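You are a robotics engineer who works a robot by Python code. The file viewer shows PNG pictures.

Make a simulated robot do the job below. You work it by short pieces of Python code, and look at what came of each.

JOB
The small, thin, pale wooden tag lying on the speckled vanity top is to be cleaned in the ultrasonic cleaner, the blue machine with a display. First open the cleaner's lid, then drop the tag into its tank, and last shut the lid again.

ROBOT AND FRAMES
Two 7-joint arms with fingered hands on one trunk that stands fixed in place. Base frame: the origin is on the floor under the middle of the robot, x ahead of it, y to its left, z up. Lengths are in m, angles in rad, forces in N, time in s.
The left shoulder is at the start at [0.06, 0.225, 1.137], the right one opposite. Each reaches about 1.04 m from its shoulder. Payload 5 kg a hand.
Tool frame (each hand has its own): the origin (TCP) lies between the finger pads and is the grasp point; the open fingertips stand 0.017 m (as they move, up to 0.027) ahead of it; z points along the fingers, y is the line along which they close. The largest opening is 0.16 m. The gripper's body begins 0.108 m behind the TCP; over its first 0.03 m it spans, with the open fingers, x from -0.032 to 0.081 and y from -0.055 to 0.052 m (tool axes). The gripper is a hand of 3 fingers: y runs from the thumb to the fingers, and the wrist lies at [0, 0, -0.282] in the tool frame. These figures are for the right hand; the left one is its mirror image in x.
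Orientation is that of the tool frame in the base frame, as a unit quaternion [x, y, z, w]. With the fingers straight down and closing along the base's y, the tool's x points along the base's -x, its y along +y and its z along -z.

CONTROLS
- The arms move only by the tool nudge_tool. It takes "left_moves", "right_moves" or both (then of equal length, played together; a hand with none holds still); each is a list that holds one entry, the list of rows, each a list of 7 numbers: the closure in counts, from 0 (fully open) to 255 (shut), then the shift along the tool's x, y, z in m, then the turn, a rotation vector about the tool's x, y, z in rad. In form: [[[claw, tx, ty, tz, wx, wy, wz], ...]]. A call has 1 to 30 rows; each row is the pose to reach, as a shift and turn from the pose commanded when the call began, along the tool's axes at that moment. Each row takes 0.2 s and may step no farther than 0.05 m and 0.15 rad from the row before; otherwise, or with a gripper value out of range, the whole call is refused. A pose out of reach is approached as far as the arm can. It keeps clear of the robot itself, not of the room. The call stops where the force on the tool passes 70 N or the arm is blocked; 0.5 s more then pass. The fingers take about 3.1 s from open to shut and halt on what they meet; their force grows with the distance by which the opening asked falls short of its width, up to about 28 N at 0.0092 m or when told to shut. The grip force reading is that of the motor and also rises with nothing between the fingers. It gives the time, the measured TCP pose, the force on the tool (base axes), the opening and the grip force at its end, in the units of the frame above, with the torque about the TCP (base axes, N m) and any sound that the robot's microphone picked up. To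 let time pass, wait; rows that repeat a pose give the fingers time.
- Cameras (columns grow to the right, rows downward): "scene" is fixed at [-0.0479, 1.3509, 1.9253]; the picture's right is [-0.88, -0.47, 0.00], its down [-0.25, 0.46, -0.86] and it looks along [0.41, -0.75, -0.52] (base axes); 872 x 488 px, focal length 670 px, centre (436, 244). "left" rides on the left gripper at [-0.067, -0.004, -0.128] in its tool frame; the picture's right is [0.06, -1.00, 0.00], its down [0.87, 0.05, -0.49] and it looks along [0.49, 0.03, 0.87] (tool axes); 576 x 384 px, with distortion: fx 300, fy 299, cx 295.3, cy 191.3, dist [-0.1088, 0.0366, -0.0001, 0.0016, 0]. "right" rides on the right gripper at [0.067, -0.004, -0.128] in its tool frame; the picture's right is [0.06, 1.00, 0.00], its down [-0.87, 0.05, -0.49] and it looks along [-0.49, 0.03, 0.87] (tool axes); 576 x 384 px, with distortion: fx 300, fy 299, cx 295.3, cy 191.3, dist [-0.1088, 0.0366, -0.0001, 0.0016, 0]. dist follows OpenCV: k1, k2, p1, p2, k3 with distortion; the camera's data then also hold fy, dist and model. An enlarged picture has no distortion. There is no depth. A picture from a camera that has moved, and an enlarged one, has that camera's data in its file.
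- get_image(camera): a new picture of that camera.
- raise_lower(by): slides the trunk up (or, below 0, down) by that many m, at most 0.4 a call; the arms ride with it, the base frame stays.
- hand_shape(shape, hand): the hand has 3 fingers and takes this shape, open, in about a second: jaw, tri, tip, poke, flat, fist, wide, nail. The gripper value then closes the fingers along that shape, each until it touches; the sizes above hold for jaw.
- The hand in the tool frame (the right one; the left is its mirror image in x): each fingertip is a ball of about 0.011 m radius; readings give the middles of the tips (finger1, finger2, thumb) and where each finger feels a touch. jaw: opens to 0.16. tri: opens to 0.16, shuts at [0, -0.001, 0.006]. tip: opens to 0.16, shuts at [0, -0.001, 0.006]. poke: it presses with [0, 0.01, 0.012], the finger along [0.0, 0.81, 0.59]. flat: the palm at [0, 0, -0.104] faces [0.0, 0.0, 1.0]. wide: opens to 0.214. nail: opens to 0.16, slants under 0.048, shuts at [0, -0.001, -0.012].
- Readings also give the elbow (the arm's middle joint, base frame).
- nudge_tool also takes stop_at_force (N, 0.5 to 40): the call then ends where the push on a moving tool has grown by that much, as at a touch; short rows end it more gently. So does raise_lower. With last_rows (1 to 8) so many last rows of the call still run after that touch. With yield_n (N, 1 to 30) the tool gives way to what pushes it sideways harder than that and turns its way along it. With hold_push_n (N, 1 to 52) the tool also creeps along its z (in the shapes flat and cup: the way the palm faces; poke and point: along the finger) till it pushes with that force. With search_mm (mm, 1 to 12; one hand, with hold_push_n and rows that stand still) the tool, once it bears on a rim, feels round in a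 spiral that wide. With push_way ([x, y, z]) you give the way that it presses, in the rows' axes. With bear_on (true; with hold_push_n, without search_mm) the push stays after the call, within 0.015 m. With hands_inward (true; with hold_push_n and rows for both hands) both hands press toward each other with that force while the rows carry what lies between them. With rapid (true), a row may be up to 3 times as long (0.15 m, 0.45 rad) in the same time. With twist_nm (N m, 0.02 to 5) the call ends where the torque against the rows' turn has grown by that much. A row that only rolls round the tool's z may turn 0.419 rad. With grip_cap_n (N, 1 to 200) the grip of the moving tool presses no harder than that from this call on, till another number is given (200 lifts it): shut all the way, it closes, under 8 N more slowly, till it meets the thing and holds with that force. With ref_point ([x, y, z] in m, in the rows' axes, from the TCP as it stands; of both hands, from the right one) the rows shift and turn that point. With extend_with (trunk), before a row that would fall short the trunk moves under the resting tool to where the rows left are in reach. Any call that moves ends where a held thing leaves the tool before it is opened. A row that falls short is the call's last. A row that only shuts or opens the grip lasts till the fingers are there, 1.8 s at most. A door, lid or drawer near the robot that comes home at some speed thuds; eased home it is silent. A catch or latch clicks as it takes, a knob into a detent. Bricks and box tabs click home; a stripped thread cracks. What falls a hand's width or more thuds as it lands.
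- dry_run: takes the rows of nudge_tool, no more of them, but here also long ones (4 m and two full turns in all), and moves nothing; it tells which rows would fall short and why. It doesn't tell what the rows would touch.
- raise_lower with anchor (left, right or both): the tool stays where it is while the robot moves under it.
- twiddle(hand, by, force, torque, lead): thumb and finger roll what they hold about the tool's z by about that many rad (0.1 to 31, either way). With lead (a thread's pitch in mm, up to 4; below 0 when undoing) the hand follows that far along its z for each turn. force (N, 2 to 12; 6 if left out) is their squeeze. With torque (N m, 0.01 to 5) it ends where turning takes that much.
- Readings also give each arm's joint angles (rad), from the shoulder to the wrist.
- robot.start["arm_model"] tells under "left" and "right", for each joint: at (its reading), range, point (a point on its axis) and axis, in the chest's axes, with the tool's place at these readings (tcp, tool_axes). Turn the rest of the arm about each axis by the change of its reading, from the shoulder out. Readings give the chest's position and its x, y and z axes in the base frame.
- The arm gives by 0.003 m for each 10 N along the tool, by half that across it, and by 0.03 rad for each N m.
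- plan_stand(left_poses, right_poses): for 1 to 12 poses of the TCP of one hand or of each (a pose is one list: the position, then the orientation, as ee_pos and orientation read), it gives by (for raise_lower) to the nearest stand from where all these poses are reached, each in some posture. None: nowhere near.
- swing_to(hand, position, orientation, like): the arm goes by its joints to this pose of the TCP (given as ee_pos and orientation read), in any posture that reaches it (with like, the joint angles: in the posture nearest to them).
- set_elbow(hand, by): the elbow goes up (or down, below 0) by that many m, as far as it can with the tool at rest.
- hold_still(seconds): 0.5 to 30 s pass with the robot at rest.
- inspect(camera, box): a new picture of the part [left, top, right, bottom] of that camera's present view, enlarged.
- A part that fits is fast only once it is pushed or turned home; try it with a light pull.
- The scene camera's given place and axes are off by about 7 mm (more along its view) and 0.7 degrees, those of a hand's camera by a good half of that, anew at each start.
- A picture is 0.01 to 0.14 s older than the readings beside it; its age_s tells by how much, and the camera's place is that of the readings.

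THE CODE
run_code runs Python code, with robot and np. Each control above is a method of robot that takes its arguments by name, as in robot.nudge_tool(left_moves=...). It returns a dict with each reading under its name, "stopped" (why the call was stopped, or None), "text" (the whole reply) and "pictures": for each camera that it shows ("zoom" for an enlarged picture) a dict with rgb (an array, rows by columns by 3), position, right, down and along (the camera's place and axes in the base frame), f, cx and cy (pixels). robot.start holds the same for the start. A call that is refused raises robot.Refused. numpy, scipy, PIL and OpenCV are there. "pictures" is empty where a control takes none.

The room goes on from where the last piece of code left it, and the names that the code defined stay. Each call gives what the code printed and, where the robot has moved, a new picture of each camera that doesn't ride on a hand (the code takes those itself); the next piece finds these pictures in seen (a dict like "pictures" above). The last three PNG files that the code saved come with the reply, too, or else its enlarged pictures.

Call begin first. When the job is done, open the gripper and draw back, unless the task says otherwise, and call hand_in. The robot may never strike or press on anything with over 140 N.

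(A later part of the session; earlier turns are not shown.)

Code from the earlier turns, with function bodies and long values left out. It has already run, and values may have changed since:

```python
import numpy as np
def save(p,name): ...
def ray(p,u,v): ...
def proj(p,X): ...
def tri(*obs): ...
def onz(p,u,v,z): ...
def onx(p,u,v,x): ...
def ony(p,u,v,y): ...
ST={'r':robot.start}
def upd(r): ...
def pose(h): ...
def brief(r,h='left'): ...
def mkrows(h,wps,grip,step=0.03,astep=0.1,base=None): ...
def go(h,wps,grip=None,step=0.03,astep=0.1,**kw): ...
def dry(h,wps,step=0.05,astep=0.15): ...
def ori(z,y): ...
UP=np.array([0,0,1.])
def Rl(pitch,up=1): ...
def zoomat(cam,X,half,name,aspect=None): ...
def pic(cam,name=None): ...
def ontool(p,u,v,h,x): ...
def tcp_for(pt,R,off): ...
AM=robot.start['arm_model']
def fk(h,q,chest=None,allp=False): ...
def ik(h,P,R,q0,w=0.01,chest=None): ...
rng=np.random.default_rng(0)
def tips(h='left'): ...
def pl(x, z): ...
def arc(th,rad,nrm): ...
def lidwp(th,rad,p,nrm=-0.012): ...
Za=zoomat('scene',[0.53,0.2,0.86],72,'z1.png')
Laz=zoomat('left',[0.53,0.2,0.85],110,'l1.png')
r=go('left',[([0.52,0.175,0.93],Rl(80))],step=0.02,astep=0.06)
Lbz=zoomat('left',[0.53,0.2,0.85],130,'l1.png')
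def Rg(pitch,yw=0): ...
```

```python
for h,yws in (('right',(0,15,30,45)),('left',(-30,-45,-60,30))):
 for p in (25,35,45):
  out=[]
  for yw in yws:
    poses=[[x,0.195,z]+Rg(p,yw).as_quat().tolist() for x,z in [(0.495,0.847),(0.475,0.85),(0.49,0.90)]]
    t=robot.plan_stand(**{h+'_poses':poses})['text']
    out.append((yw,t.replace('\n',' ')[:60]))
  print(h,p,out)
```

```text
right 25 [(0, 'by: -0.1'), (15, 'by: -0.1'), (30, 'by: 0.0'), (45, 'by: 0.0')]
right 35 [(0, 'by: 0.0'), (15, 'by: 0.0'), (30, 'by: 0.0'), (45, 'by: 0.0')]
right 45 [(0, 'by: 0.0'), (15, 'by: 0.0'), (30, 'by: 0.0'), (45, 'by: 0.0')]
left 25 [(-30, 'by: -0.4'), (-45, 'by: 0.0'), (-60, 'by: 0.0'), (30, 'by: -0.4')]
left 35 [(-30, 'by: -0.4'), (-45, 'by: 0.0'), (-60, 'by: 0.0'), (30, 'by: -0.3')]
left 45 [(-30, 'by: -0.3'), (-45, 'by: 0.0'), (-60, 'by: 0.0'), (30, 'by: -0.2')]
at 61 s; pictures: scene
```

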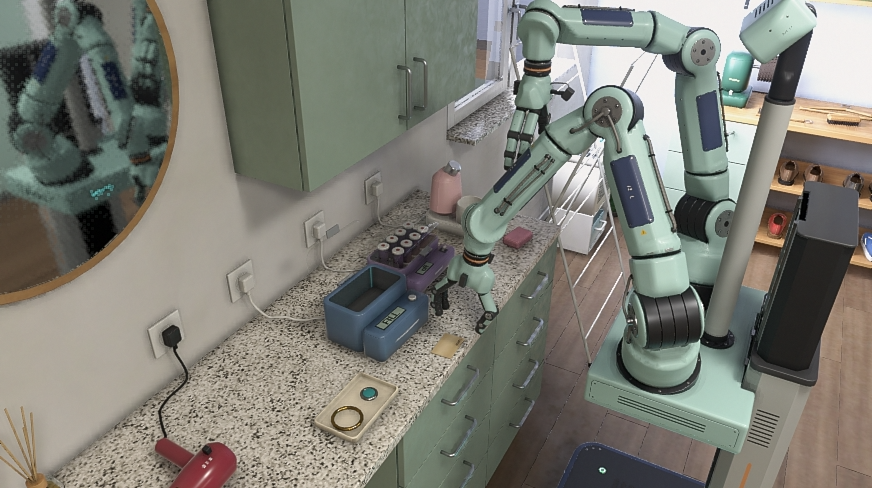

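```python
R80=Rg(80,0)
FG=np.array([0,0.0525,0.0068])
r=go('left',[(tcp_for([0.556,0.196,0.885],R80,FG),R80)],step=0.015,astep=0.05);print(tips())
r=go('left',[(tcp_for([0.556,0.196,0.868],R80,FG),R80)],step=0.005,stop_at_force=2.5);print(tips(),r['stopped'])
Za=zoomat('scene',[0.53,0.2,0.86],72,'z1.png');pic('left')
```

```text
[[0.5541 0.1777 0.8839]
 [0.5542 0.2078 0.8843]
 [0.4493 0.1939 0.8662]]
[[0.5566 0.1806 0.8685]
 [0.5564 0.2107 0.8689]
 [0.4516 0.1959 0.851 ]] None
at 63 s; pictures: scene, z1.png, left.png
```

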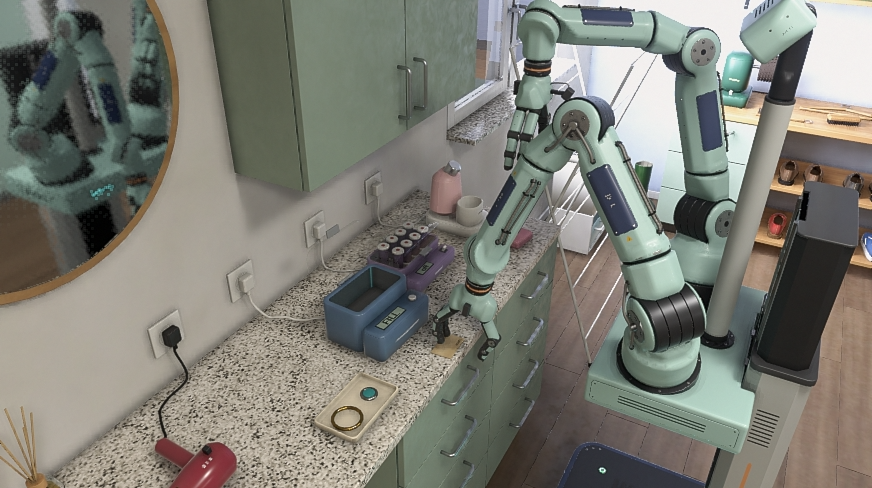

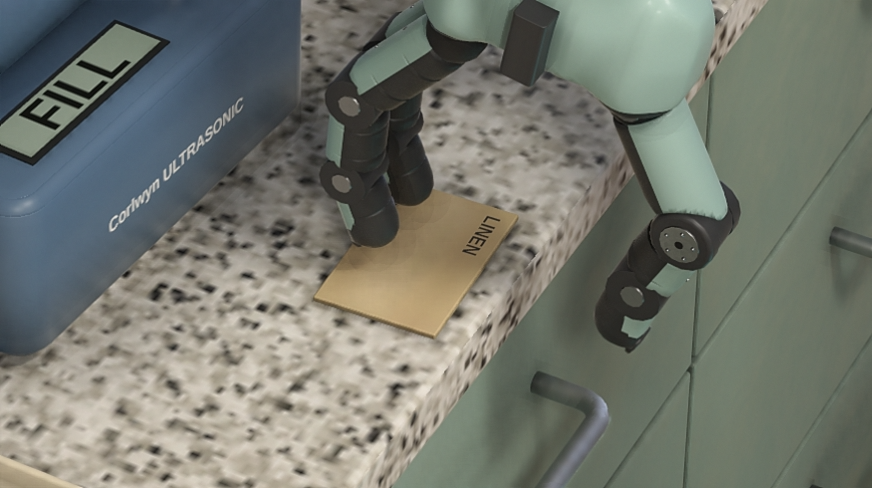

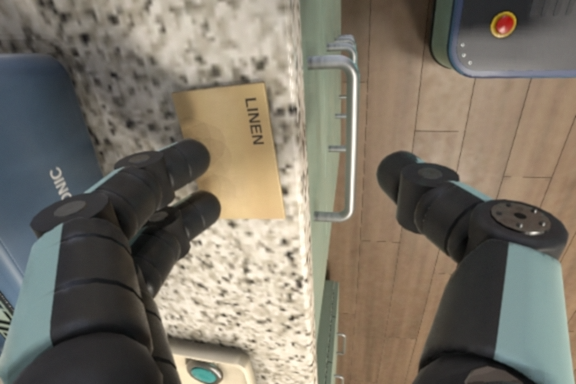

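```python
R62=Rg(62,0)
r=go('left',[(tcp_for([0.552,0.195,0.874],R80,FG),R80),(tcp_for([0.552,0.195,0.872],R62,FG),R62)],step=0.005,astep=0.04);print(tips(),r['stopped'],r['left_joint angles'])
Za=zoomat('scene',[0.53,0.2,0.85],72,'z0.png')
P,R=pose('left')
r=go('left',[(P+[0,0,-0.025],R)],step=0.001,stop_at_force=2.5);brief(r);print(tips())
Za=zoomat('scene',[0.53,0.2,0.85],72,'z1.png');pic('left')
```

```text
[[0.5526 0.1804 0.871 ]
 [0.5523 0.2105 0.8716]
 [0.4578 0.1959 0.8227]] None [-0.122, 0.602, -0.079, 2.501, 0.777, -0.616, -0.487]
stopped: stopped in row 23 (left hand): the force on the tool changed by as much as was asked; the commanded pose now lies on the row's line, as far along as the tool got t 70.5
  ee_pos [0.5037, 0.196, 0.8331]
  orientation [0.687, 0.686, 0.171, 0.169]
  force [-0.3, -0.1, 0.6]
  torque [0.02, -0.07, 0.02]
  finger_gap 0.0855
  finger_force 0.0
  fingertips [[-0.0151, 0.0528, 0.0058], [0.015, 0.0528, 0.006], [0.0004, -0.0539, 0.0059]]
  joint angles [-0.08, 0.661, -0.058, 2.494, 0.73, -0.675, -0.424]
  elbow [0.3367, 0.3058, 1.4191]
  left_touch [[-0.0157, 0.0516, 0.0166], [0.0148, 0.052, 0.0175], None]
[[0.5531 0.1808 0.8526]
 [0.5532 0.2109 0.8525]
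 [0.4588 0.1965 0.8027]]
at 70 s; pictures: scene, z0.png, z1.png, left.png
```

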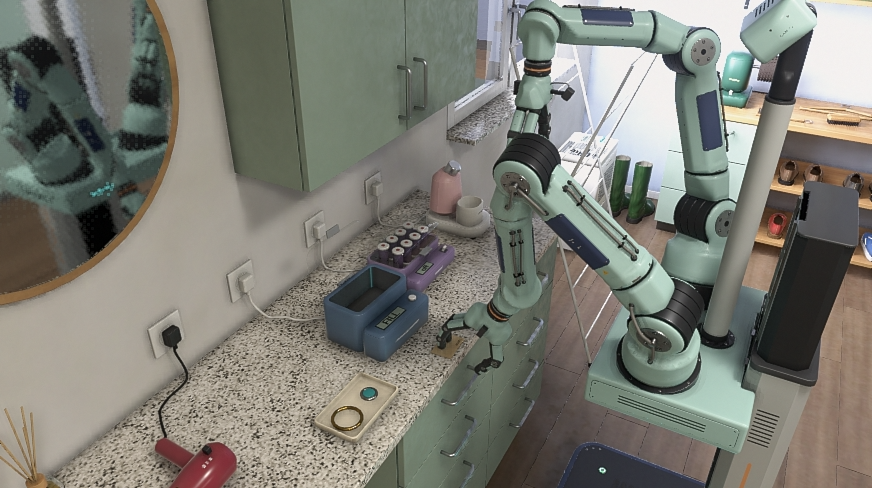

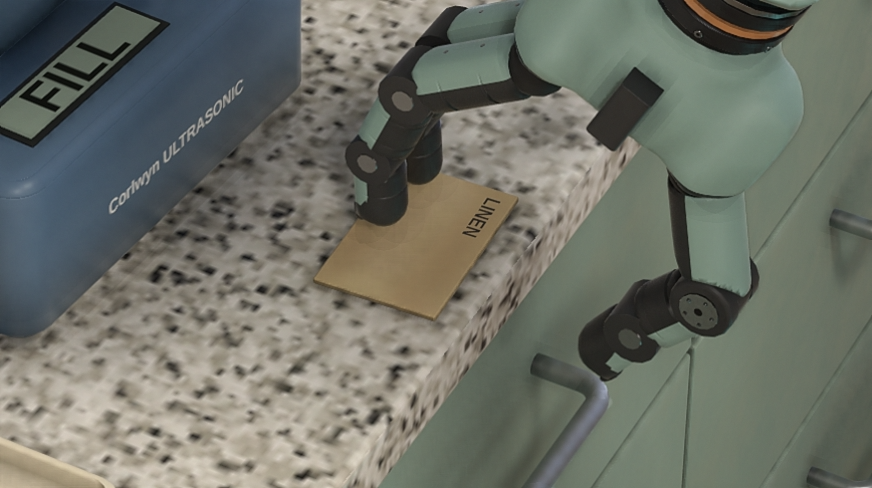

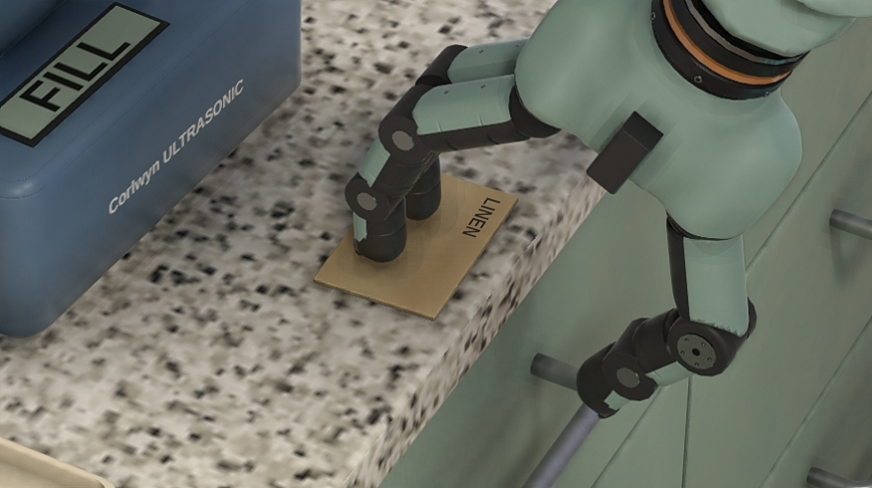

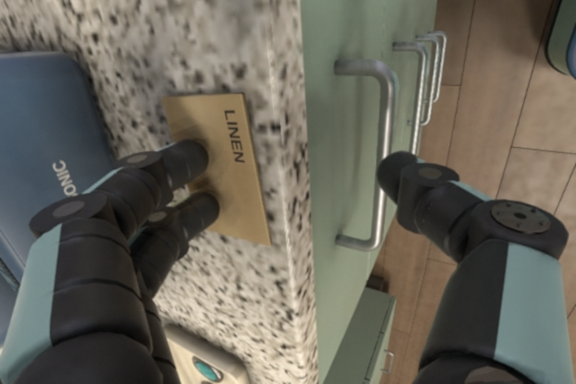

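```python
P,R=pose('left')
print(dry('left',[(P+[-0.038,0,0],R)],step=0.005))
down=R.inv().apply([0,0,-1]).tolist()
w=[(P,R),(P,R),(P,R),(P+[-0.018,0,0],R)]
r=go('left',w,step=0.002,hold_push_n=3,push_way=down);brief(r);print(tips())
Za=zoomat('scene',[0.53,0.2,0.85],72,'z1.png');Lc=zoomat('left',[0.52,0.2,0.842],130,'l1.png')
```

```text
left hand would fall short: row 6, 7, 8 (row 6: joint 4 at its end (1 is at the shoulder); short by 0.005 m and 0.0 rad; the last pose is in reach with the trunk moved by 0.05 m; with extend_with the robot looks for a place from which the rows are in reach)
left fingertips at the last pose, as now bent (base frame): [[0.514, 0.181, 0.854], [0.514, 0.211, 0.854], [0.419, 0.196, 0.804]]
stopped: None t 73.3
  ee_pos [0.4867, 0.1957, 0.8335]
  orientation [0.686, 0.686, 0.172, 0.171]
  force [1.7, 0.2, 3.8]
  torque [-0.01, -0.18, 0.02]
  finger_gap 0.0853
  finger_force 0.0
  fingertips [[-0.0151, 0.0528, 0.0058], [0.015, 0.0528, 0.006], [0.0004, -0.0539, 0.0059]]
  joint angles [-0.072, 0.661, -0.044, 2.546, 0.717, -0.738, -0.368]
  elbow [0.3362, 0.3092, 1.4192]
  left_touch [[-0.0157, 0.0536, 0.018], [0.0146, 0.0543, 0.0181], None]
[[0.536  0.1806 0.8532]
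 [0.5361 0.2107 0.8531]
 [0.4419 0.1961 0.8029]]
at 73 s; pictures: scene, z1.png, l1.png
```

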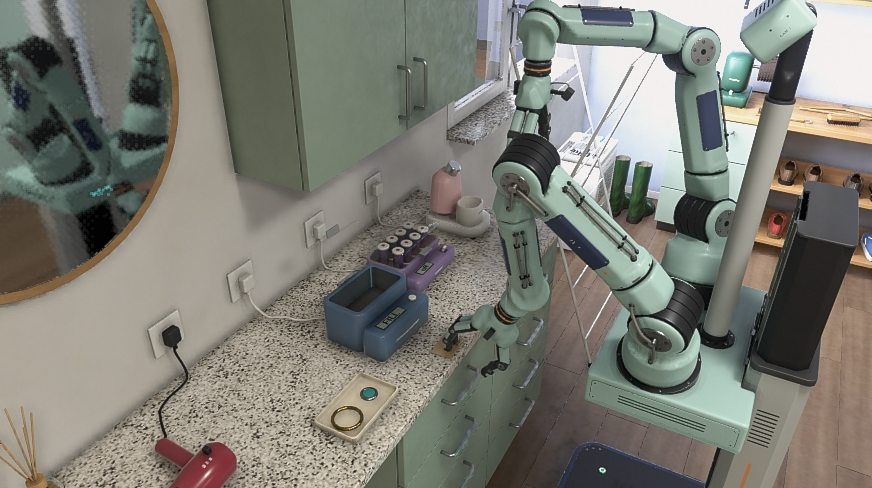

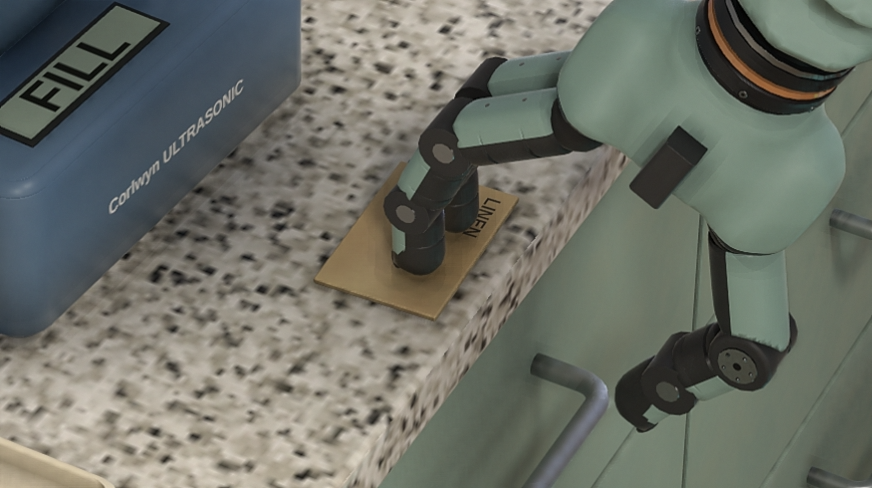

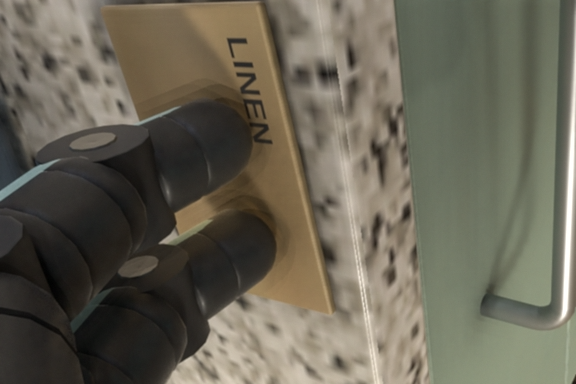

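```python
P,R=pose('left')
r=go('left',[(P+[0.0,0,0.02],R),(P+[0.02,0.0,0.10],Rg(70))],step=0.01,astep=0.04);print(r['stopped'],r['left_joint angles'])
wp=[([0.52,0.36,1.10],Rg(85)),([0.48,0.45,1.33],Rg(90))]
print(dry('left',wp))
r=go('left',wp,step=0.025);brief(r)
rg=np.array(AM['right']['range'])
for P_,R_ in [([0.485,0.195,0.80],Rg(52,0)),([0.495,0.195,0.845],Rg(33,0)),([0.76,0.23,0.95],Rg(65,0))]:
  print()
  for i in range(10):
    q0=np.r_[rng.uniform(-1,1),rng.uniform(0,1),rng.uniform(-1,1),2.0,rng.uniform(-2.5,2.5,3)]
    q,e=ik('right',np.array(P_),R_,q0,0.002)
    if e<1e-3: print(q.round(2),fk('right',q,allp=True)[2][3].round(2))
```

```text
None [-0.532, 0.412, -0.454, 2.377, 2.019, -0.25, -1.854]
left hand would fall short: row 7, 8, 9, 10, 11 (row 7: joint 5 at its end (1 is at the shoulder); short by 0.009 m and 0.0 rad; another posture of the arm reaches the last pose; with extend_with the robot looks for a place from which the rows are in reach)
left fingertips at the last pose, as now bent (base frame): [[0.531, 0.436, 1.325], [0.532, 0.466, 1.324], [0.425, 0.451, 1.325]]
stopped: None t 80.2
  ee_pos [0.5075, 0.3862, 1.1666]
  orientation [0.707, 0.706, 0.025, 0.024]
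  force [0.0, 0.5, -0.3]
  torque [0.0, 0.0, -0.01]
  finger_gap 0.0846
  finger_force 0.1
  fingertips [[-0.0147, 0.0517, 0.006], [0.0145, 0.0534, 0.0067], [0.0004, -0.0539, 0.0059]]
  joint angles [1.23, 0.661, 1.74, 1.719, 2.859, -2.073, -1.908]
  elbow [0.1786, 0.5357, 1.3663]

[-0.92  1.23  0.04  1.9   1.61 -0.9  -0.33] [0.3  0.03 1.34]
[-0.83  1.24  0.14  1.9   1.6  -1.01 -0.33] [0.32 0.02 1.33]
[-1.59  1.48 -0.73  1.9  -2.51 -0.04 -2.46] [0.08 0.15 1.29]
[-0.19  1.61  0.9   1.9  -2.86  1.97  1.53] [ 0.45 -0.11  1.14]
[-0.53  1.33  0.49  1.9   1.59 -1.41 -0.32] [ 0.39 -0.05  1.27]
[-1.04  1.23 -0.1   1.9   1.62 -0.75 -0.34] [0.26 0.06 1.35]
[-1.26  1.28 -0.35  1.9   1.64 -0.47 -0.37] [0.19 0.1  1.34]
[-1.25  1.27 -0.33  1.9   1.65 -0.49 -0.37] [0.2  0.09 1.34]
[-0.01  1.9   1.15  1.9   2.86  2.42  0.99] [ 0.43 -0.14  1.02]
[-1.05  1.23 -0.11  1.9   1.62 -0.74 -0.34] [0.26 0.06 1.35]

[-0.71  1.34  0.36  1.96  1.57 -1.68  0.04] [0.35 0.01 1.29]
[-0.71  1.34  0.36  1.96  1.57 -1.68  0.04] [0.35 0.01 1.29]
[-0.81  1.31  0.25  1.96  1.57 -1.55  0.04] [0.33 0.03 1.3 ]
[-0.22  1.7   0.89  1.96  2.78  2.49  1.24] [ 0.44 -0.09  1.11]
[-1.48  1.37 -0.45  1.96  1.55 -0.7   0.05] [0.11 0.13 1.32]
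[-0.74  1.33  0.33  1.96  1.57 -1.64  0.04] [0.35 0.01 1.29]
[-0.39  1.53  0.7   1.96  1.58 -2.16  0.04] [ 0.42 -0.06  1.19]
[-1.31  1.31 -0.28  1.96  1.56 -0.92  0.04] [0.17 0.11 1.33]
[-0.78  1.32  0.29  1.96 -2.52  1.6   2.23] [0.34 0.02 1.3 ]
[-0.94  1.28  0.11  1.96  1.57 -1.38  0.04] [0.29 0.05 1.32]

[-0.51  1.44  0.53  0.63  2.36 -1.39 -1.74] [ 0.4  -0.03  1.23]
[-0.44  1.5   0.84  0.63  2.09 -1.52 -1.67] [ 0.41 -0.04  1.21]
[-0.68  1.4  -0.07  0.63 -0.88  1.2   0.54] [ 0.37 -0.    1.25]
[-0.7   1.41 -0.13  0.63 -0.8   1.19  0.52] [0.37 0.   1.25]
[-0.58  1.41  0.28  0.63  2.58 -1.3  -1.82] [ 0.39 -0.02  1.24]
[-0.78  1.43 -0.44  0.63 -0.44  1.16  0.41] [0.36 0.02 1.25]
[-0.59  1.41  0.24  0.63 -1.24  1.29  0.59] [ 0.39 -0.02  1.24]
[-0.83  1.46 -0.64  0.63 -2.72 -1.15 -2.17] [0.35 0.03 1.25]
at 80 s; pictures: scene
```

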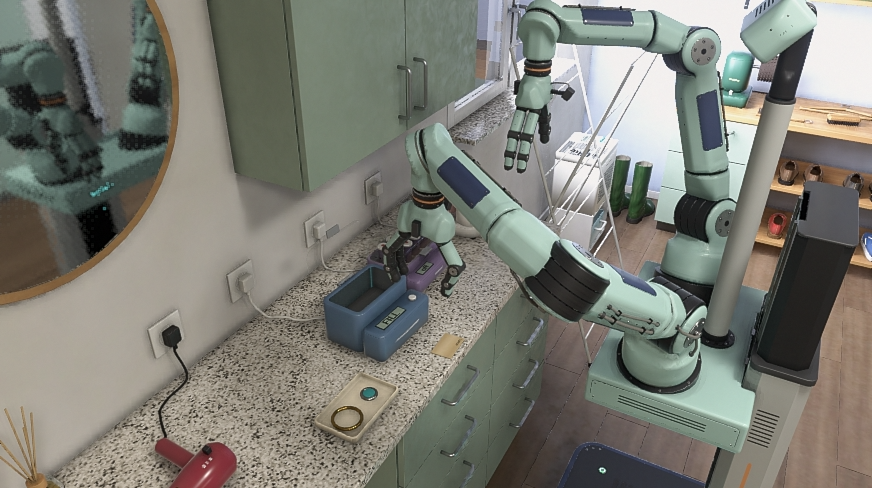

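```python
def showswing(h,q1,n=9):
    q0=np.array(ST['r'][h+'_joint angles'])
    for s in np.linspace(0,1,n):
        P,R,pts=fk(h,q0+(q1-q0)*s,allp=True);print(P.round(3),R.apply([0,0,1]).round(2),'elb',pts[3].round(2),'wr',pts[5].round(2))
Pp=np.array([0.50,0.52,1.36]);Rp_=Rg(70,20)
for seed in ([0.3,0,0.2,1.6,0.2,1.2,-0.5],[0.3,0,0.2,1.6,2.6,-1.2,-1.5]):
    qa,e=ik('left',Pp,Rp_,np.array(seed),0.003);print(qa.round(2),e);showswing('left',qa)
```

```text
[ 0.38 -0.01  0.15  1.27 -0.88  1.72 -0.5 ] 0.00010322097663504553
[0.507 0.385 1.168] [ 0.07 -0.   -1.  ] elb [0.18 0.54 1.37] wr [0.49 0.38 1.45]
[0.629 0.417 1.187] [ 0.41  0.15 -0.9 ] elb [0.19 0.51 1.39] wr [0.52 0.37 1.44]
[0.739 0.451 1.264] [ 0.73  0.28 -0.62] elb [0.2  0.48 1.42] wr [0.53 0.37 1.44]
[0.805 0.442 1.375] [ 0.94  0.22 -0.27] elb [0.19 0.46 1.44] wr [0.54 0.38 1.45]
[0.82  0.385 1.455] [ 1.   -0.02 -0.06] elb [0.19 0.43 1.46] wr [0.54 0.39 1.47]
[0.793 0.331 1.461] [ 0.95 -0.28 -0.14] elb [0.17 0.41 1.48] wr [0.53 0.41 1.5 ]
[0.733 0.338 1.412] [ 0.83 -0.33 -0.46] elb [0.15 0.39 1.49] wr [0.5  0.43 1.54]
[0.636 0.418 1.365] [ 0.62 -0.14 -0.77] elb [0.12 0.38 1.51] wr [0.46 0.46 1.58]
[0.5  0.52 1.36] [ 0.32  0.12 -0.94] elb [0.09 0.37 1.51] wr [0.41 0.49 1.62]
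[-1.73 -0.54 -1.11  1.3   2.86 -2.31 -1.8 ] 0.006193968793311909
[0.507 0.385 1.168] [ 0.07 -0.   -1.  ] elb [0.18 0.54 1.37] wr [0.49 0.38 1.45]
[0.533 0.346 1.182] [ 0.03  0.22 -0.97] elb [0.22 0.46 1.42] wr [0.52 0.28 1.46]
[0.543 0.326 1.238] [ 0.09  0.42 -0.9 ] elb [0.22 0.39 1.47] wr [0.52 0.21 1.49]
[0.532 0.322 1.323] [ 0.19  0.55 -0.81] elb [0.18 0.35 1.51] wr [0.48 0.17 1.55]
[0.498 0.339 1.413] [ 0.29  0.59 -0.75] elb [0.12 0.33 1.52] wr [0.42 0.17 1.62]
[0.453 0.383 1.475] [ 0.38  0.56 -0.74] elb [0.06 0.36 1.52] wr [0.35 0.23 1.68]
[0.426 0.447 1.488] [ 0.43  0.45 -0.78] elb [0.04 0.41 1.49] wr [0.31 0.32 1.71]
[0.442 0.504 1.444] [ 0.42  0.29 -0.86] elb [0.06 0.48 1.45] wr [0.32 0.42 1.69]
[0.501 0.521 1.358] [ 0.34  0.13 -0.93] elb [0.12 0.52 1.41] wr [0.41 0.48 1.62]
at 80 s; pictures: none, as the robot has not moved
```

```python
print(robot.dry_run(left_moves=[[[120,0,0,0,0,0,0]]])['text']);print(tips())
Pq=np.array([0.60,0.50,1.25]);Rq=Rg(30,15)
print(dry('left',[(Pq,Rq)]))
q0=np.array(ST['r']['left_joint angles'])
for seed in ([0.6,0.2,0.6,2.0,2.0,-0.3,-1.9],[0.3,0,0.1,2.0,0.3,0.1,-0.6],[1.2,0.3,1.3,2.0,2.0,-0.3,-1.9]):
    qa,e=ik('left',Pq,Rq,np.array(seed),0.003);print(qa.round(2),e);showswing('left',qa,7)
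```

```text
every row is in reach
left fingertips at the last pose, as now bent (base frame): [[0.561, 0.372, 1.165], [0.562, 0.402, 1.164], [0.455, 0.387, 1.159]]
[[0.5595 0.3714 1.1642]
 [0.5613 0.4006 1.1636]
 [0.4541 0.3867 1.157 ]]
every row is in reach
left fingertips at the last pose, as now bent (base frame): [[0.635, 0.495, 1.293], [0.628, 0.524, 1.293], [0.579, 0.495, 1.201]]
[ 0.44 -0.14  0.07  2.09  2.05 -0.07 -2.35] 0.0004891303937088277
[0.507 0.385 1.168] [ 0.07 -0.   -1.  ] elb [0.18 0.54 1.37] wr [0.49 0.38 1.45]
[0.537 0.359 1.13 ] [ 0.11  0.06 -0.99] elb [0.19 0.5  1.41] wr [0.51 0.34 1.41]
[0.567 0.362 1.106] [ 0.21  0.12 -0.97] elb [0.18 0.46 1.44] wr [0.51 0.33 1.38]
[0.594 0.387 1.107] [ 0.35  0.18 -0.92] elb [0.17 0.42 1.47] wr [0.49 0.34 1.36]
[0.613 0.425 1.134] [ 0.52  0.23 -0.82] elb [0.14 0.39 1.5 ] wr [0.47 0.36 1.37]
[0.617 0.464 1.186] [ 0.69  0.24 -0.68] elb [0.1  0.37 1.51] wr [0.42 0.4  1.38]
[0.6  0.5  1.25] [ 0.84  0.23 -0.5 ] elb [0.04 0.35 1.52] wr [0.36 0.44 1.39]
[ 0.78 -0.15  0.37  2.09  0.22  0.04 -0.55] 0.00023404927462336784
[0.507 0.385 1.168] [ 0.07 -0.   -1.  ] elb [0.18 0.54 1.37] wr [0.49 0.38 1.45]
[0.577 0.436 1.158] [ 0.27  0.29 -0.92] elb [0.18 0.5  1.41] wr [0.5  0.35 1.42]
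[0.64  0.487 1.19 ] [ 0.5   0.5  -0.71] elb [0.17 0.47 1.44] wr [0.5  0.35 1.39]
[0.683 0.51  1.245] [ 0.7   0.55 -0.45] elb [0.15 0.43 1.47] wr [0.48 0.36 1.37]
[0.696 0.502 1.285] [ 0.85  0.44 -0.3 ] elb [0.13 0.4  1.5 ] wr [0.46 0.38 1.37]
[0.671 0.49  1.285] [ 0.9   0.3  -0.33] elb [0.09 0.37 1.51] wr [0.42 0.41 1.38]
[0.6  0.5  1.25] [ 0.84  0.22 -0.5 ] elb [0.05 0.34 1.53] wr [0.36 0.44 1.39]
[ 1.4  -0.24  0.88  2.09  1.4   0.2  -1.73] 0.00026739850547732944
[0.507 0.385 1.168] [ 0.07 -0.   -1.  ] elb [0.18 0.54 1.37] wr [0.49 0.38 1.45]
[0.547 0.407 1.157] [ 0.22  0.12 -0.97] elb [0.16 0.51 1.41] wr [0.48 0.37 1.43]
[0.587 0.445 1.16 ] [ 0.39  0.25 -0.89] elb [0.14 0.47 1.45] wr [0.48 0.37 1.41]
[0.617 0.484 1.181] [ 0.55  0.35 -0.76] elb [0.12 0.43 1.48] wr [0.46 0.39 1.39]
[0.632 0.509 1.21 ] [ 0.69  0.37 -0.62] elb [0.1  0.39 1.5 ] wr [0.44 0.4  1.38]
[0.626 0.514 1.236] [ 0.79  0.33 -0.52] elb [0.09 0.34 1.52] wr [0.4  0.42 1.38]
[0.6  0.5  1.25] [ 0.84  0.22 -0.5 ] elb [0.08 0.29 1.54] wr [0.36 0.44 1.39]
at 80 s; pictures: scene
```

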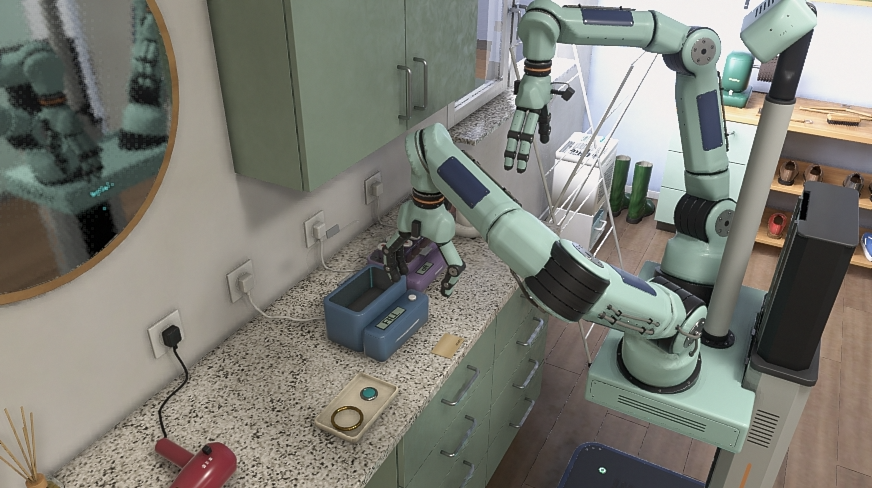

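```python
qa,e=ik('left',Pq,Rq,np.array([0.3,0,0.1,2.0,0.3,0.1,-0.6]),0.003)
r=upd(robot.swing_to(hand='left',position=Pq.tolist(),orientation=Rq.as_quat().tolist(),like=qa.tolist()));brief(r)
wp=[([0.60,0.54,1.47],Rq)]
t=dry('left',wp);print(t)
if t.startswith('every'): r=go('left',wp);brief(r)
Pr=np.array([0.50,0.16,1.03]);Rr=Rg(52,0)
print(dry('right',[(Pr,Rr),([0.485,0.195,0.80],Rr)]))
qa,e=ik('right',Pr,Rr,np.array([-0.7,0.9,0.2,2.0,1.6,-1.0,-0.3]),0.003);print(qa.round(2),e);showswing('right',qa)
```

```text
stopped: None t 86.2
  ee_pos [0.6009, 0.5007, 1.2504]
  orientation [0.527, 0.686, 0.396, 0.307]
  force [0.5, 0.2, 0.4]
  torque [0.01, -0.04, -0.03]
  finger_gap 0.0846
  finger_force 0.1
  fingertips [[-0.0147, 0.0517, 0.006], [0.0145, 0.0534, 0.0067], [0.0004, -0.0539, 0.0059]]
  joint angles [0.764, -0.154, 0.361, 2.086, 0.197, 0.037, -0.524]
  elbow [0.0517, 0.3336, 1.5268]
every row is in reach
left fingertips at the last pose, as now bent (base frame): [[0.634, 0.532, 1.512], [0.627, 0.562, 1.512], [0.578, 0.533, 1.421]]
stopped: None t 88.4
  ee_pos [0.6001, 0.5394, 1.4692]
  orientation [0.527, 0.689, 0.398, 0.301]
  force [-1.0, -0.6, 0.0]
  torque [-0.03, -0.02, 0.0]
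  finger_gap 0.0846
  finger_force 0.2
  fingertips [[-0.0147, 0.0517, 0.006], [0.0145, 0.0534, 0.0067], [0.0004, -0.0539, 0.0059]]
  joint angles [1.002, -0.183, 0.602, 1.459, -0.182, 0.778, -0.485]
  elbow [0.0572, 0.3172, 1.5284]
every row is in reach
right fingertips at the last pose, as now bent (base frame): [[0.56, 0.208, 0.849], [0.56, 0.178, 0.849], [0.415, 0.193, 0.739]]
[-0.7   0.76  0.37  1.97  2.04 -1.15 -0.81] 5.552176587407983e-05
[ 0.449 -0.018  1.309] [ 0.  0. -1.] elb [ 0.17 -0.23  1.53] wr [ 0.45 -0.02  1.59]
[0.451 0.091 1.274] [ 0.01  0.25 -0.97] elb [ 0.19 -0.22  1.52] wr [0.45 0.02 1.55]
[0.444 0.201 1.259] [-0.    0.51 -0.86] elb [ 0.2  -0.2   1.52] wr [0.44 0.06 1.5 ]
[0.446 0.291 1.261] [ 0.04  0.73 -0.69] elb [ 0.21 -0.19  1.51] wr [0.44 0.09 1.45]
[0.469 0.346 1.261] [ 0.17  0.83 -0.53] elb [ 0.23 -0.17  1.5 ] wr [0.42 0.11 1.41]
[0.507 0.358 1.235] [ 0.37  0.81 -0.46] elb [ 0.24 -0.16  1.49] wr [0.4  0.13 1.37]
[0.539 0.326 1.177] [ 0.56  0.64 -0.52] elb [ 0.26 -0.15  1.48] wr [0.38 0.15 1.32]
[0.54  0.255 1.099] [ 0.66  0.36 -0.66] elb [ 0.27 -0.14  1.47] wr [0.35 0.16 1.29]
[0.5  0.16 1.03] [ 0.62  0.   -0.79] elb [ 0.28 -0.13  1.46] wr [0.33 0.16 1.25]
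at 88 s; pictures: scene
```

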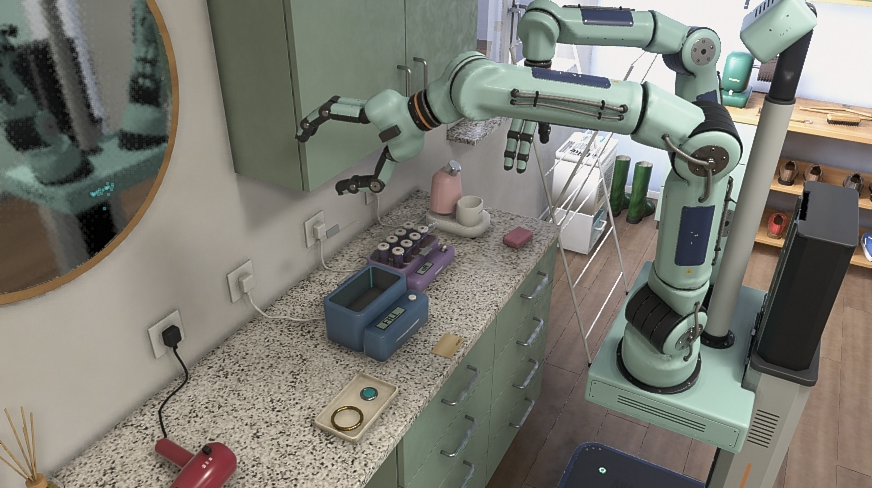

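```python
r=upd(robot.swing_to(hand='right',position=Pr.tolist(),orientation=Rr.as_quat().tolist(),like=qa.tolist()));brief(r,'right')
FO=np.array([0,0.090,0.0068])
wp=[(tcp_for([0.545,0.196,0.96],Rr,FO),Rr),(tcp_for([0.548,0.196,0.89],Rr,FO),Rr)]
t=dry('right',wp);print(t)
if t.startswith('every'): r=go('right',wp,step=0.015);brief(r,'right');print(tips('right'))
Za=zoomat('scene',[0.52,0.2,0.86],80,'z1.png');Rc=pic('right')
```

```text
stopped: None t 96.0
  ee_pos [0.4995, 0.1596, 1.0303]
  orientation [0.666, 0.67, 0.233, 0.231]
  force [-0.4, 0.7, -0.7]
  torque [0.01, 0.01, 0.01]
  finger_gap 0.1603
  finger_force 0.2
  fingertips [[0.0157, 0.09, 0.0056], [-0.0156, 0.0898, 0.0057], [0.0007, -0.0922, 0.0045]]
  joint angles [-0.717, 0.745, 0.34, 1.981, 2.035, -1.131, -0.82]
  elbow [0.2778, -0.1228, 1.4617]
every row is in reach
right fingertips at the last pose, as now bent (base frame): [[0.548, 0.211, 0.89], [0.547, 0.181, 0.89], [0.403, 0.197, 0.78]]
stopped: None t 99.2
  ee_pos [0.4728, 0.1977, 0.8398]
  orientation [0.671, 0.667, 0.229, 0.229]
  force [-0.2, 1.2, 0.0]
  torque [0.01, 0.01, -0.01]
  finger_gap 0.1603
  finger_force 0.1
  fingertips [[0.0157, 0.09, 0.0056], [-0.0156, 0.0898, 0.0057], [0.0007, -0.0922, 0.0045]]
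  joint angles [-0.817, 1.152, 0.209, 1.943, 1.693, -1.068, -0.375]
  elbow [0.3176, -0.0009, 1.3585]
[[0.5474 0.2129 0.8906]
 [0.5472 0.1816 0.8903]
 [0.4027 0.1989 0.7797]]
at 99 s; pictures: scene, z1.png, right.png
```

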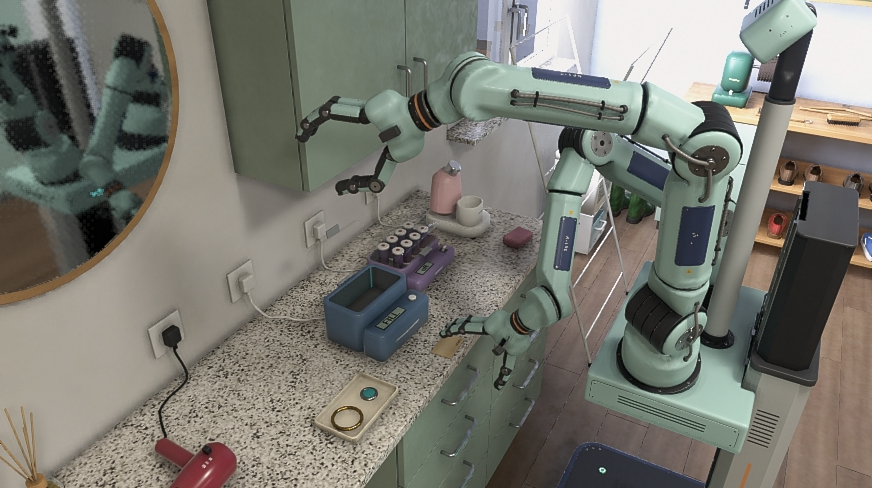

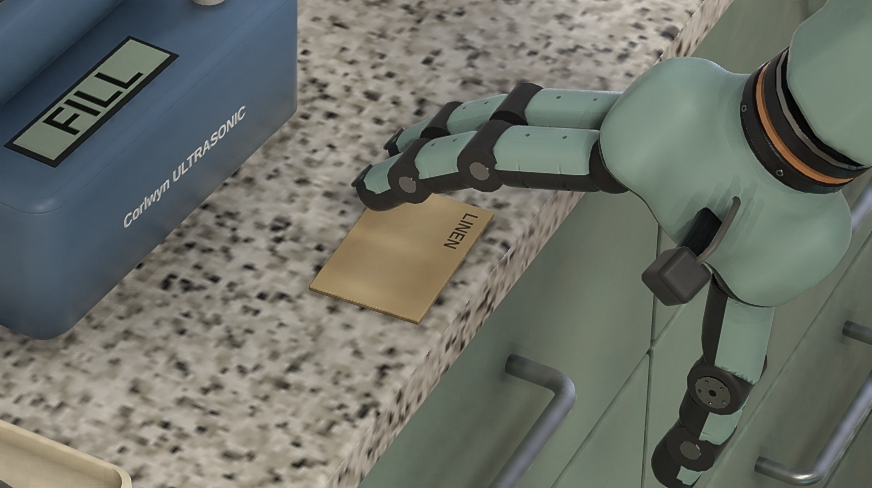

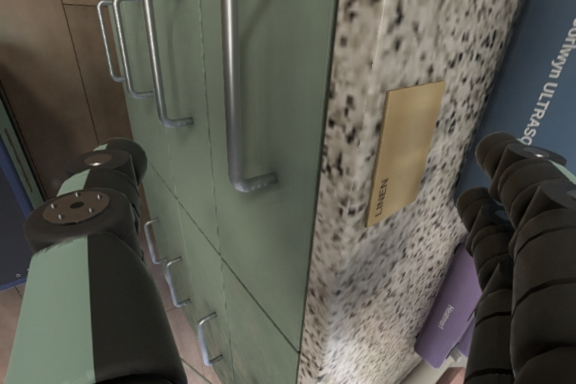

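```python
Rcz=zoomat('right',[0.53,0.2,0.842],130,'r0.png')
print([onz(Rc,u,v,0.8416) for u,v in [(367,227),(386,91),(444,81),(415,199)]])
print([onz(Lbz,u,v,0.8416) for u,v in [(302,51),(333,270),(204,279),(152,73)]])
r=go('right',[(tcp_for([0.553,0.196,0.866],Rr,FO),Rr)],step=0.005,stop_at_force=3)
P,R=pose('right')
r=go('right',[(P+[0,0,-0.022],R)],step=0.001,stop_at_force=2.5);brief(r,'right');print(tips('right'))
Za=zoomat('scene',[0.52,0.2,0.85],72,'z1.png');Rc=pic('right')
```

```text
[array([0.5369, 0.1471, 0.8416]), array([0.5282, 0.2377, 0.8416]), array([0.5886, 0.2407, 0.8416]), array([0.5942, 0.1506, 0.8416])]
[array([0.522 , 0.1529, 0.8416]), array([0.5181, 0.235 , 0.8416]), array([0.5705, 0.2381, 0.8416]), array([0.5744, 0.1556, 0.8416])]
stopped: stopped in row 18 (right hand): the force on the tool changed by as much as was asked; the commanded pose now lies on the row's line, as far along as the tool got t 104.8
  ee_pos [0.4769, 0.1953, 0.8012]
  orientation [0.67, 0.666, 0.232, 0.232]
  force [0.1, 0.1, 1.2]
  torque [0.01, -0.14, -0.03]
  finger_gap 0.1603
  finger_force 0.1
  fingertips [[0.0155, 0.0907, 0.006], [-0.015, 0.0906, 0.006], [0.0007, -0.0922, 0.0045]]
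  joint angles [-0.806, 1.237, 0.185, 1.916, 1.606, -1.07, -0.297]
  elbow [0.3247, 0.0102, 1.3272]
  right_touch [[0.015, 0.0849, 0.0138], [-0.0151, 0.0848, 0.0144], None]
[[0.5519 0.2103 0.8527]
 [0.5516 0.1798 0.8526]
 [0.4073 0.1965 0.7405]]
at 105 s; pictures: scene, r0.png, z1.png, right.png
```

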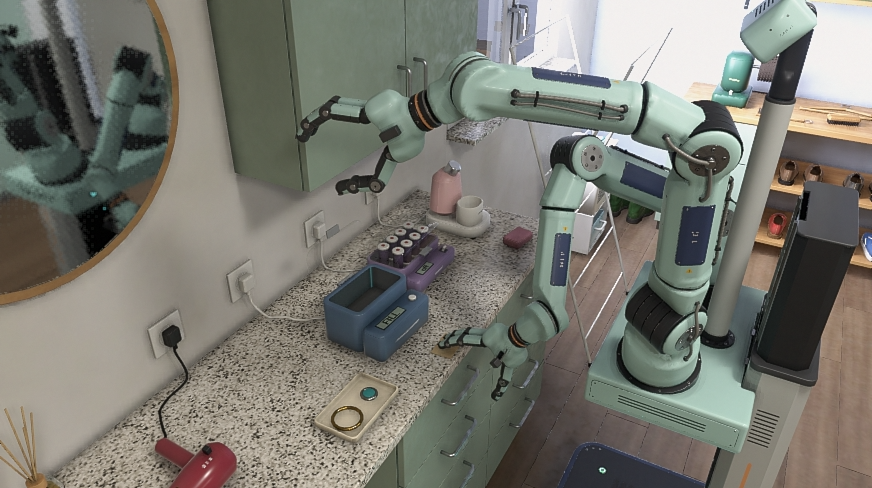

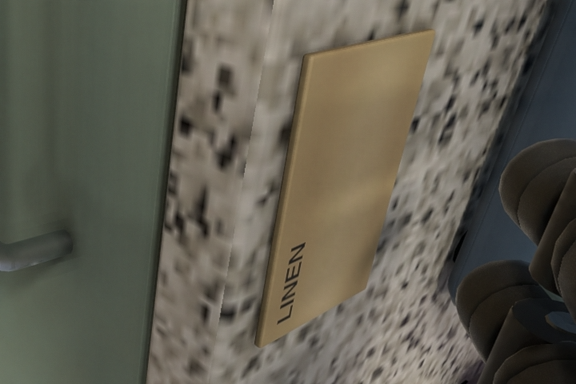

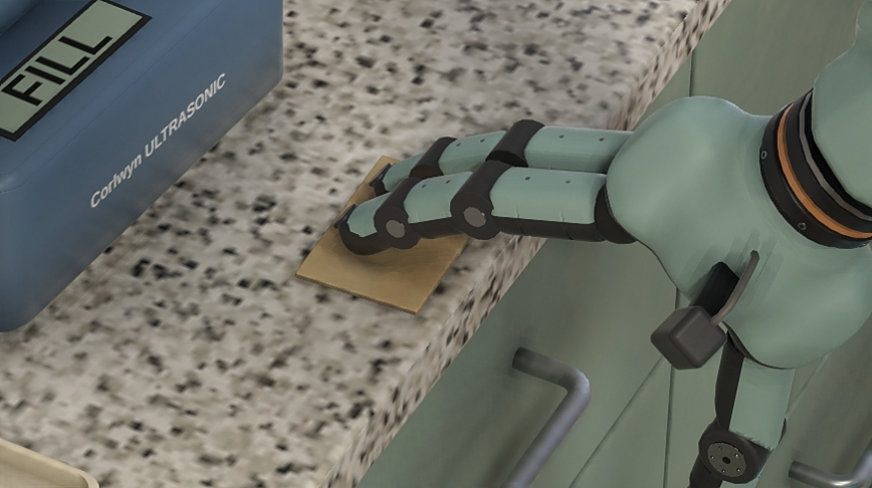

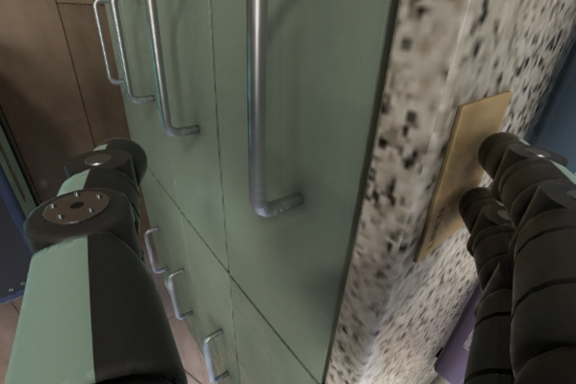

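```python
P,R=pose('right')
down=R.inv().apply([0,0,-1]).tolist()
w=[(P,R),(P,R),(P,R),(P+[-0.018,0,0],R)]
r=go('right',w,step=0.002,hold_push_n=3,push_way=down);brief(r,'right');print(tips('right'))
Za=zoomat('scene',[0.52,0.2,0.85],72,'z1.png');Rc=pic('right')
```

```text
stopped: None t 107.5
  ee_pos [0.4596, 0.1946, 0.801]
  orientation [0.667, 0.669, 0.231, 0.233]
  force [2.1, 0.0, 3.3]
  torque [0.01, -0.18, 0.02]
  finger_gap 0.1602
  finger_force 0.1
  fingertips [[0.0155, 0.0909, 0.007], [-0.0153, 0.0893, 0.0057], [0.0007, -0.0922, 0.0045]]
  joint angles [-0.833, 1.236, 0.187, 1.948, 1.607, -1.079, -0.26]
  elbow [0.3186, 0.0163, 1.3285]
  right_touch [[0.0143, 0.0856, 0.0134], [-0.0148, 0.085, 0.0128], None]
[[0.5352 0.2104 0.8518]
 [0.5332 0.1796 0.8519]
 [0.39   0.195  0.7403]]
at 107 s; pictures: scene, z1.png, right.png
```

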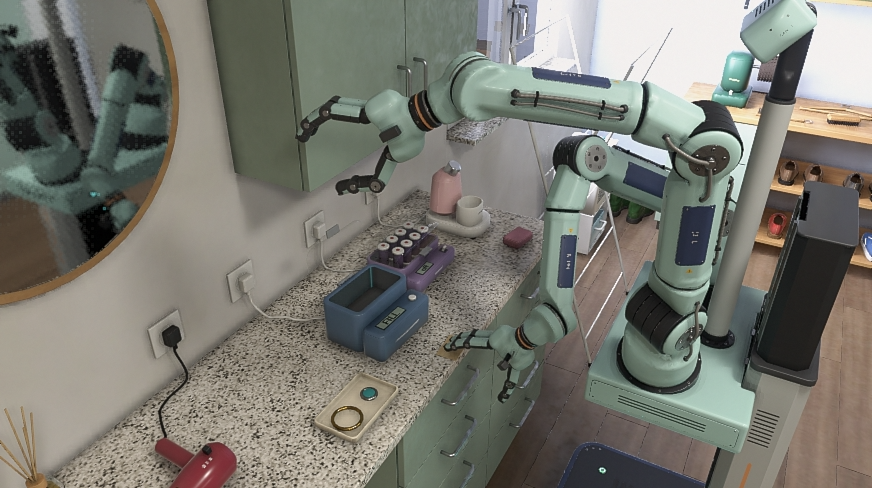

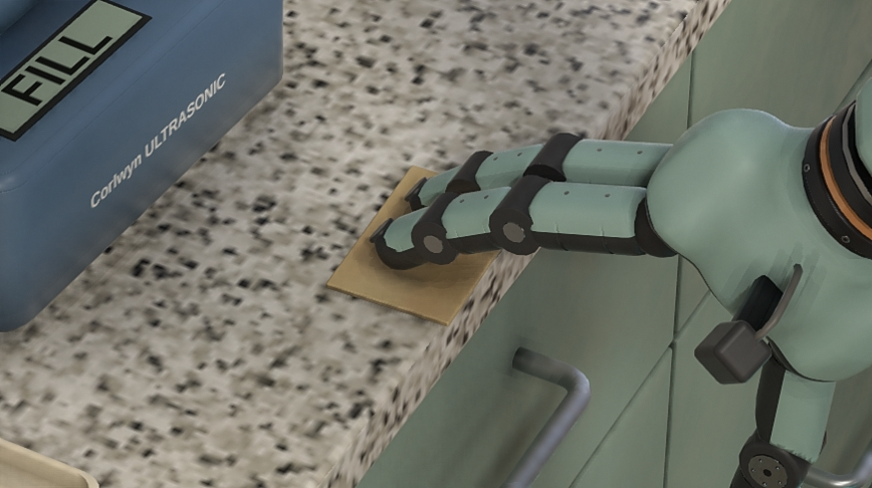

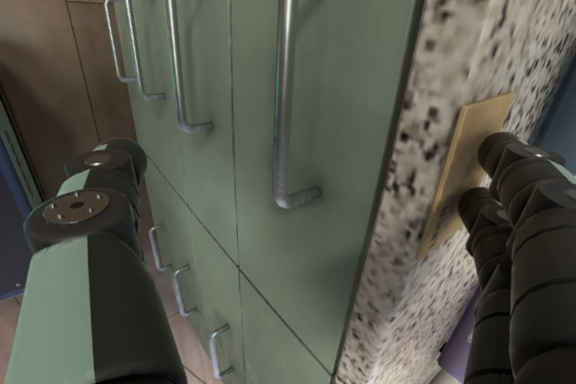

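```python
P,R=pose('right')
down=R.inv().apply([0,0,-1]).tolist()
w=[(P,R),(P,R),(P,R),(P+[-0.016,0,0],R)]
r=go('right',w,step=0.0016,hold_push_n=3,push_way=down);brief(r,'right');print(tips('right'))
Za=robot.inspect(camera='scene',box=[400,315,500,371])['pictures']['zoom'];save(Za,'z1.png');Rc=pic('right')
```

```text
stopped: None t 110.6
  ee_pos [0.4432, 0.195, 0.8006]
  orientation [0.667, 0.669, 0.231, 0.231]
  force [0.9, -0.4, 3.7]
  torque [0.02, -0.12, -0.01]
  finger_gap 0.1595
  finger_force 0.0
  fingertips [[0.0148, 0.0906, 0.0061], [-0.0153, 0.0893, 0.0057], [0.0007, -0.0922, 0.0045]]
  joint angles [-0.86, 1.232, 0.192, 1.972, 1.625, -1.086, -0.229]
  elbow [0.3093, 0.0238, 1.3326]
  right_touch [[0.0155, 0.0839, 0.0141], [-0.0145, 0.085, 0.0142], None]
[[0.5182 0.21   0.8518]
 [0.517  0.1799 0.8513]
 [0.3735 0.1955 0.7401]]
at 111 s; pictures: scene, z1.png, right.png
```

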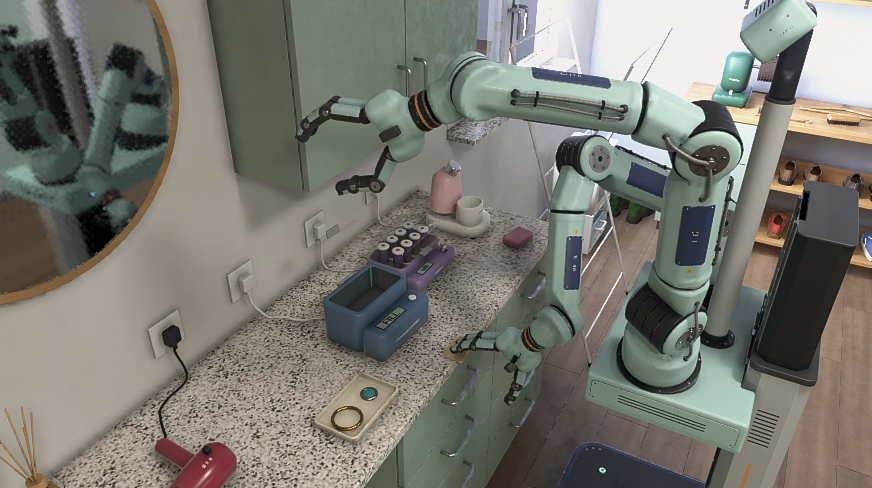

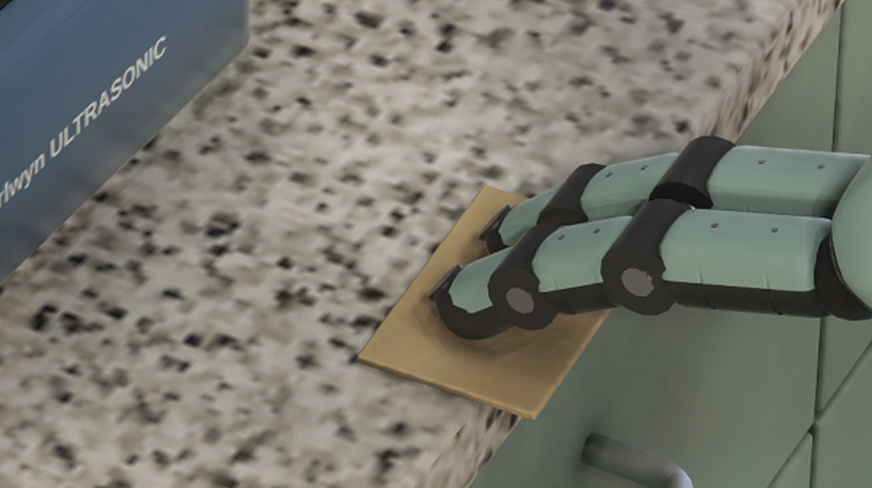

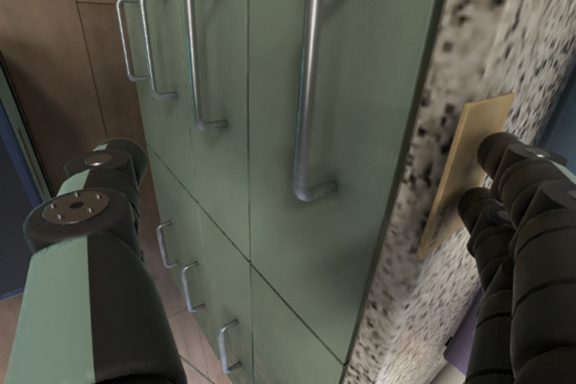

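```python
P,R=pose('right')
down=R.inv().apply([0,0,-1]).tolist()
w=[(P,R),(P,R),(P+[-0.005,0,0],R)]
r=go('right',w,step=0.001,hold_push_n=3,push_way=down);print(tips('right'),r['right_force'])
Za=robot.inspect(camera='scene',box=[415,325,487,365])['pictures']['zoom'];save(Za,'z1.png');Rc=zoomat('right',[0.5,0.2,0.842],110,'r1.png')
```

```text
[[0.5151 0.2108 0.8519]
 [0.5153 0.181  0.8524]
 [0.3702 0.1963 0.7405]] [1.6, 0.1, 3.0]
at 112 s; pictures: scene, z1.png, r1.png
```

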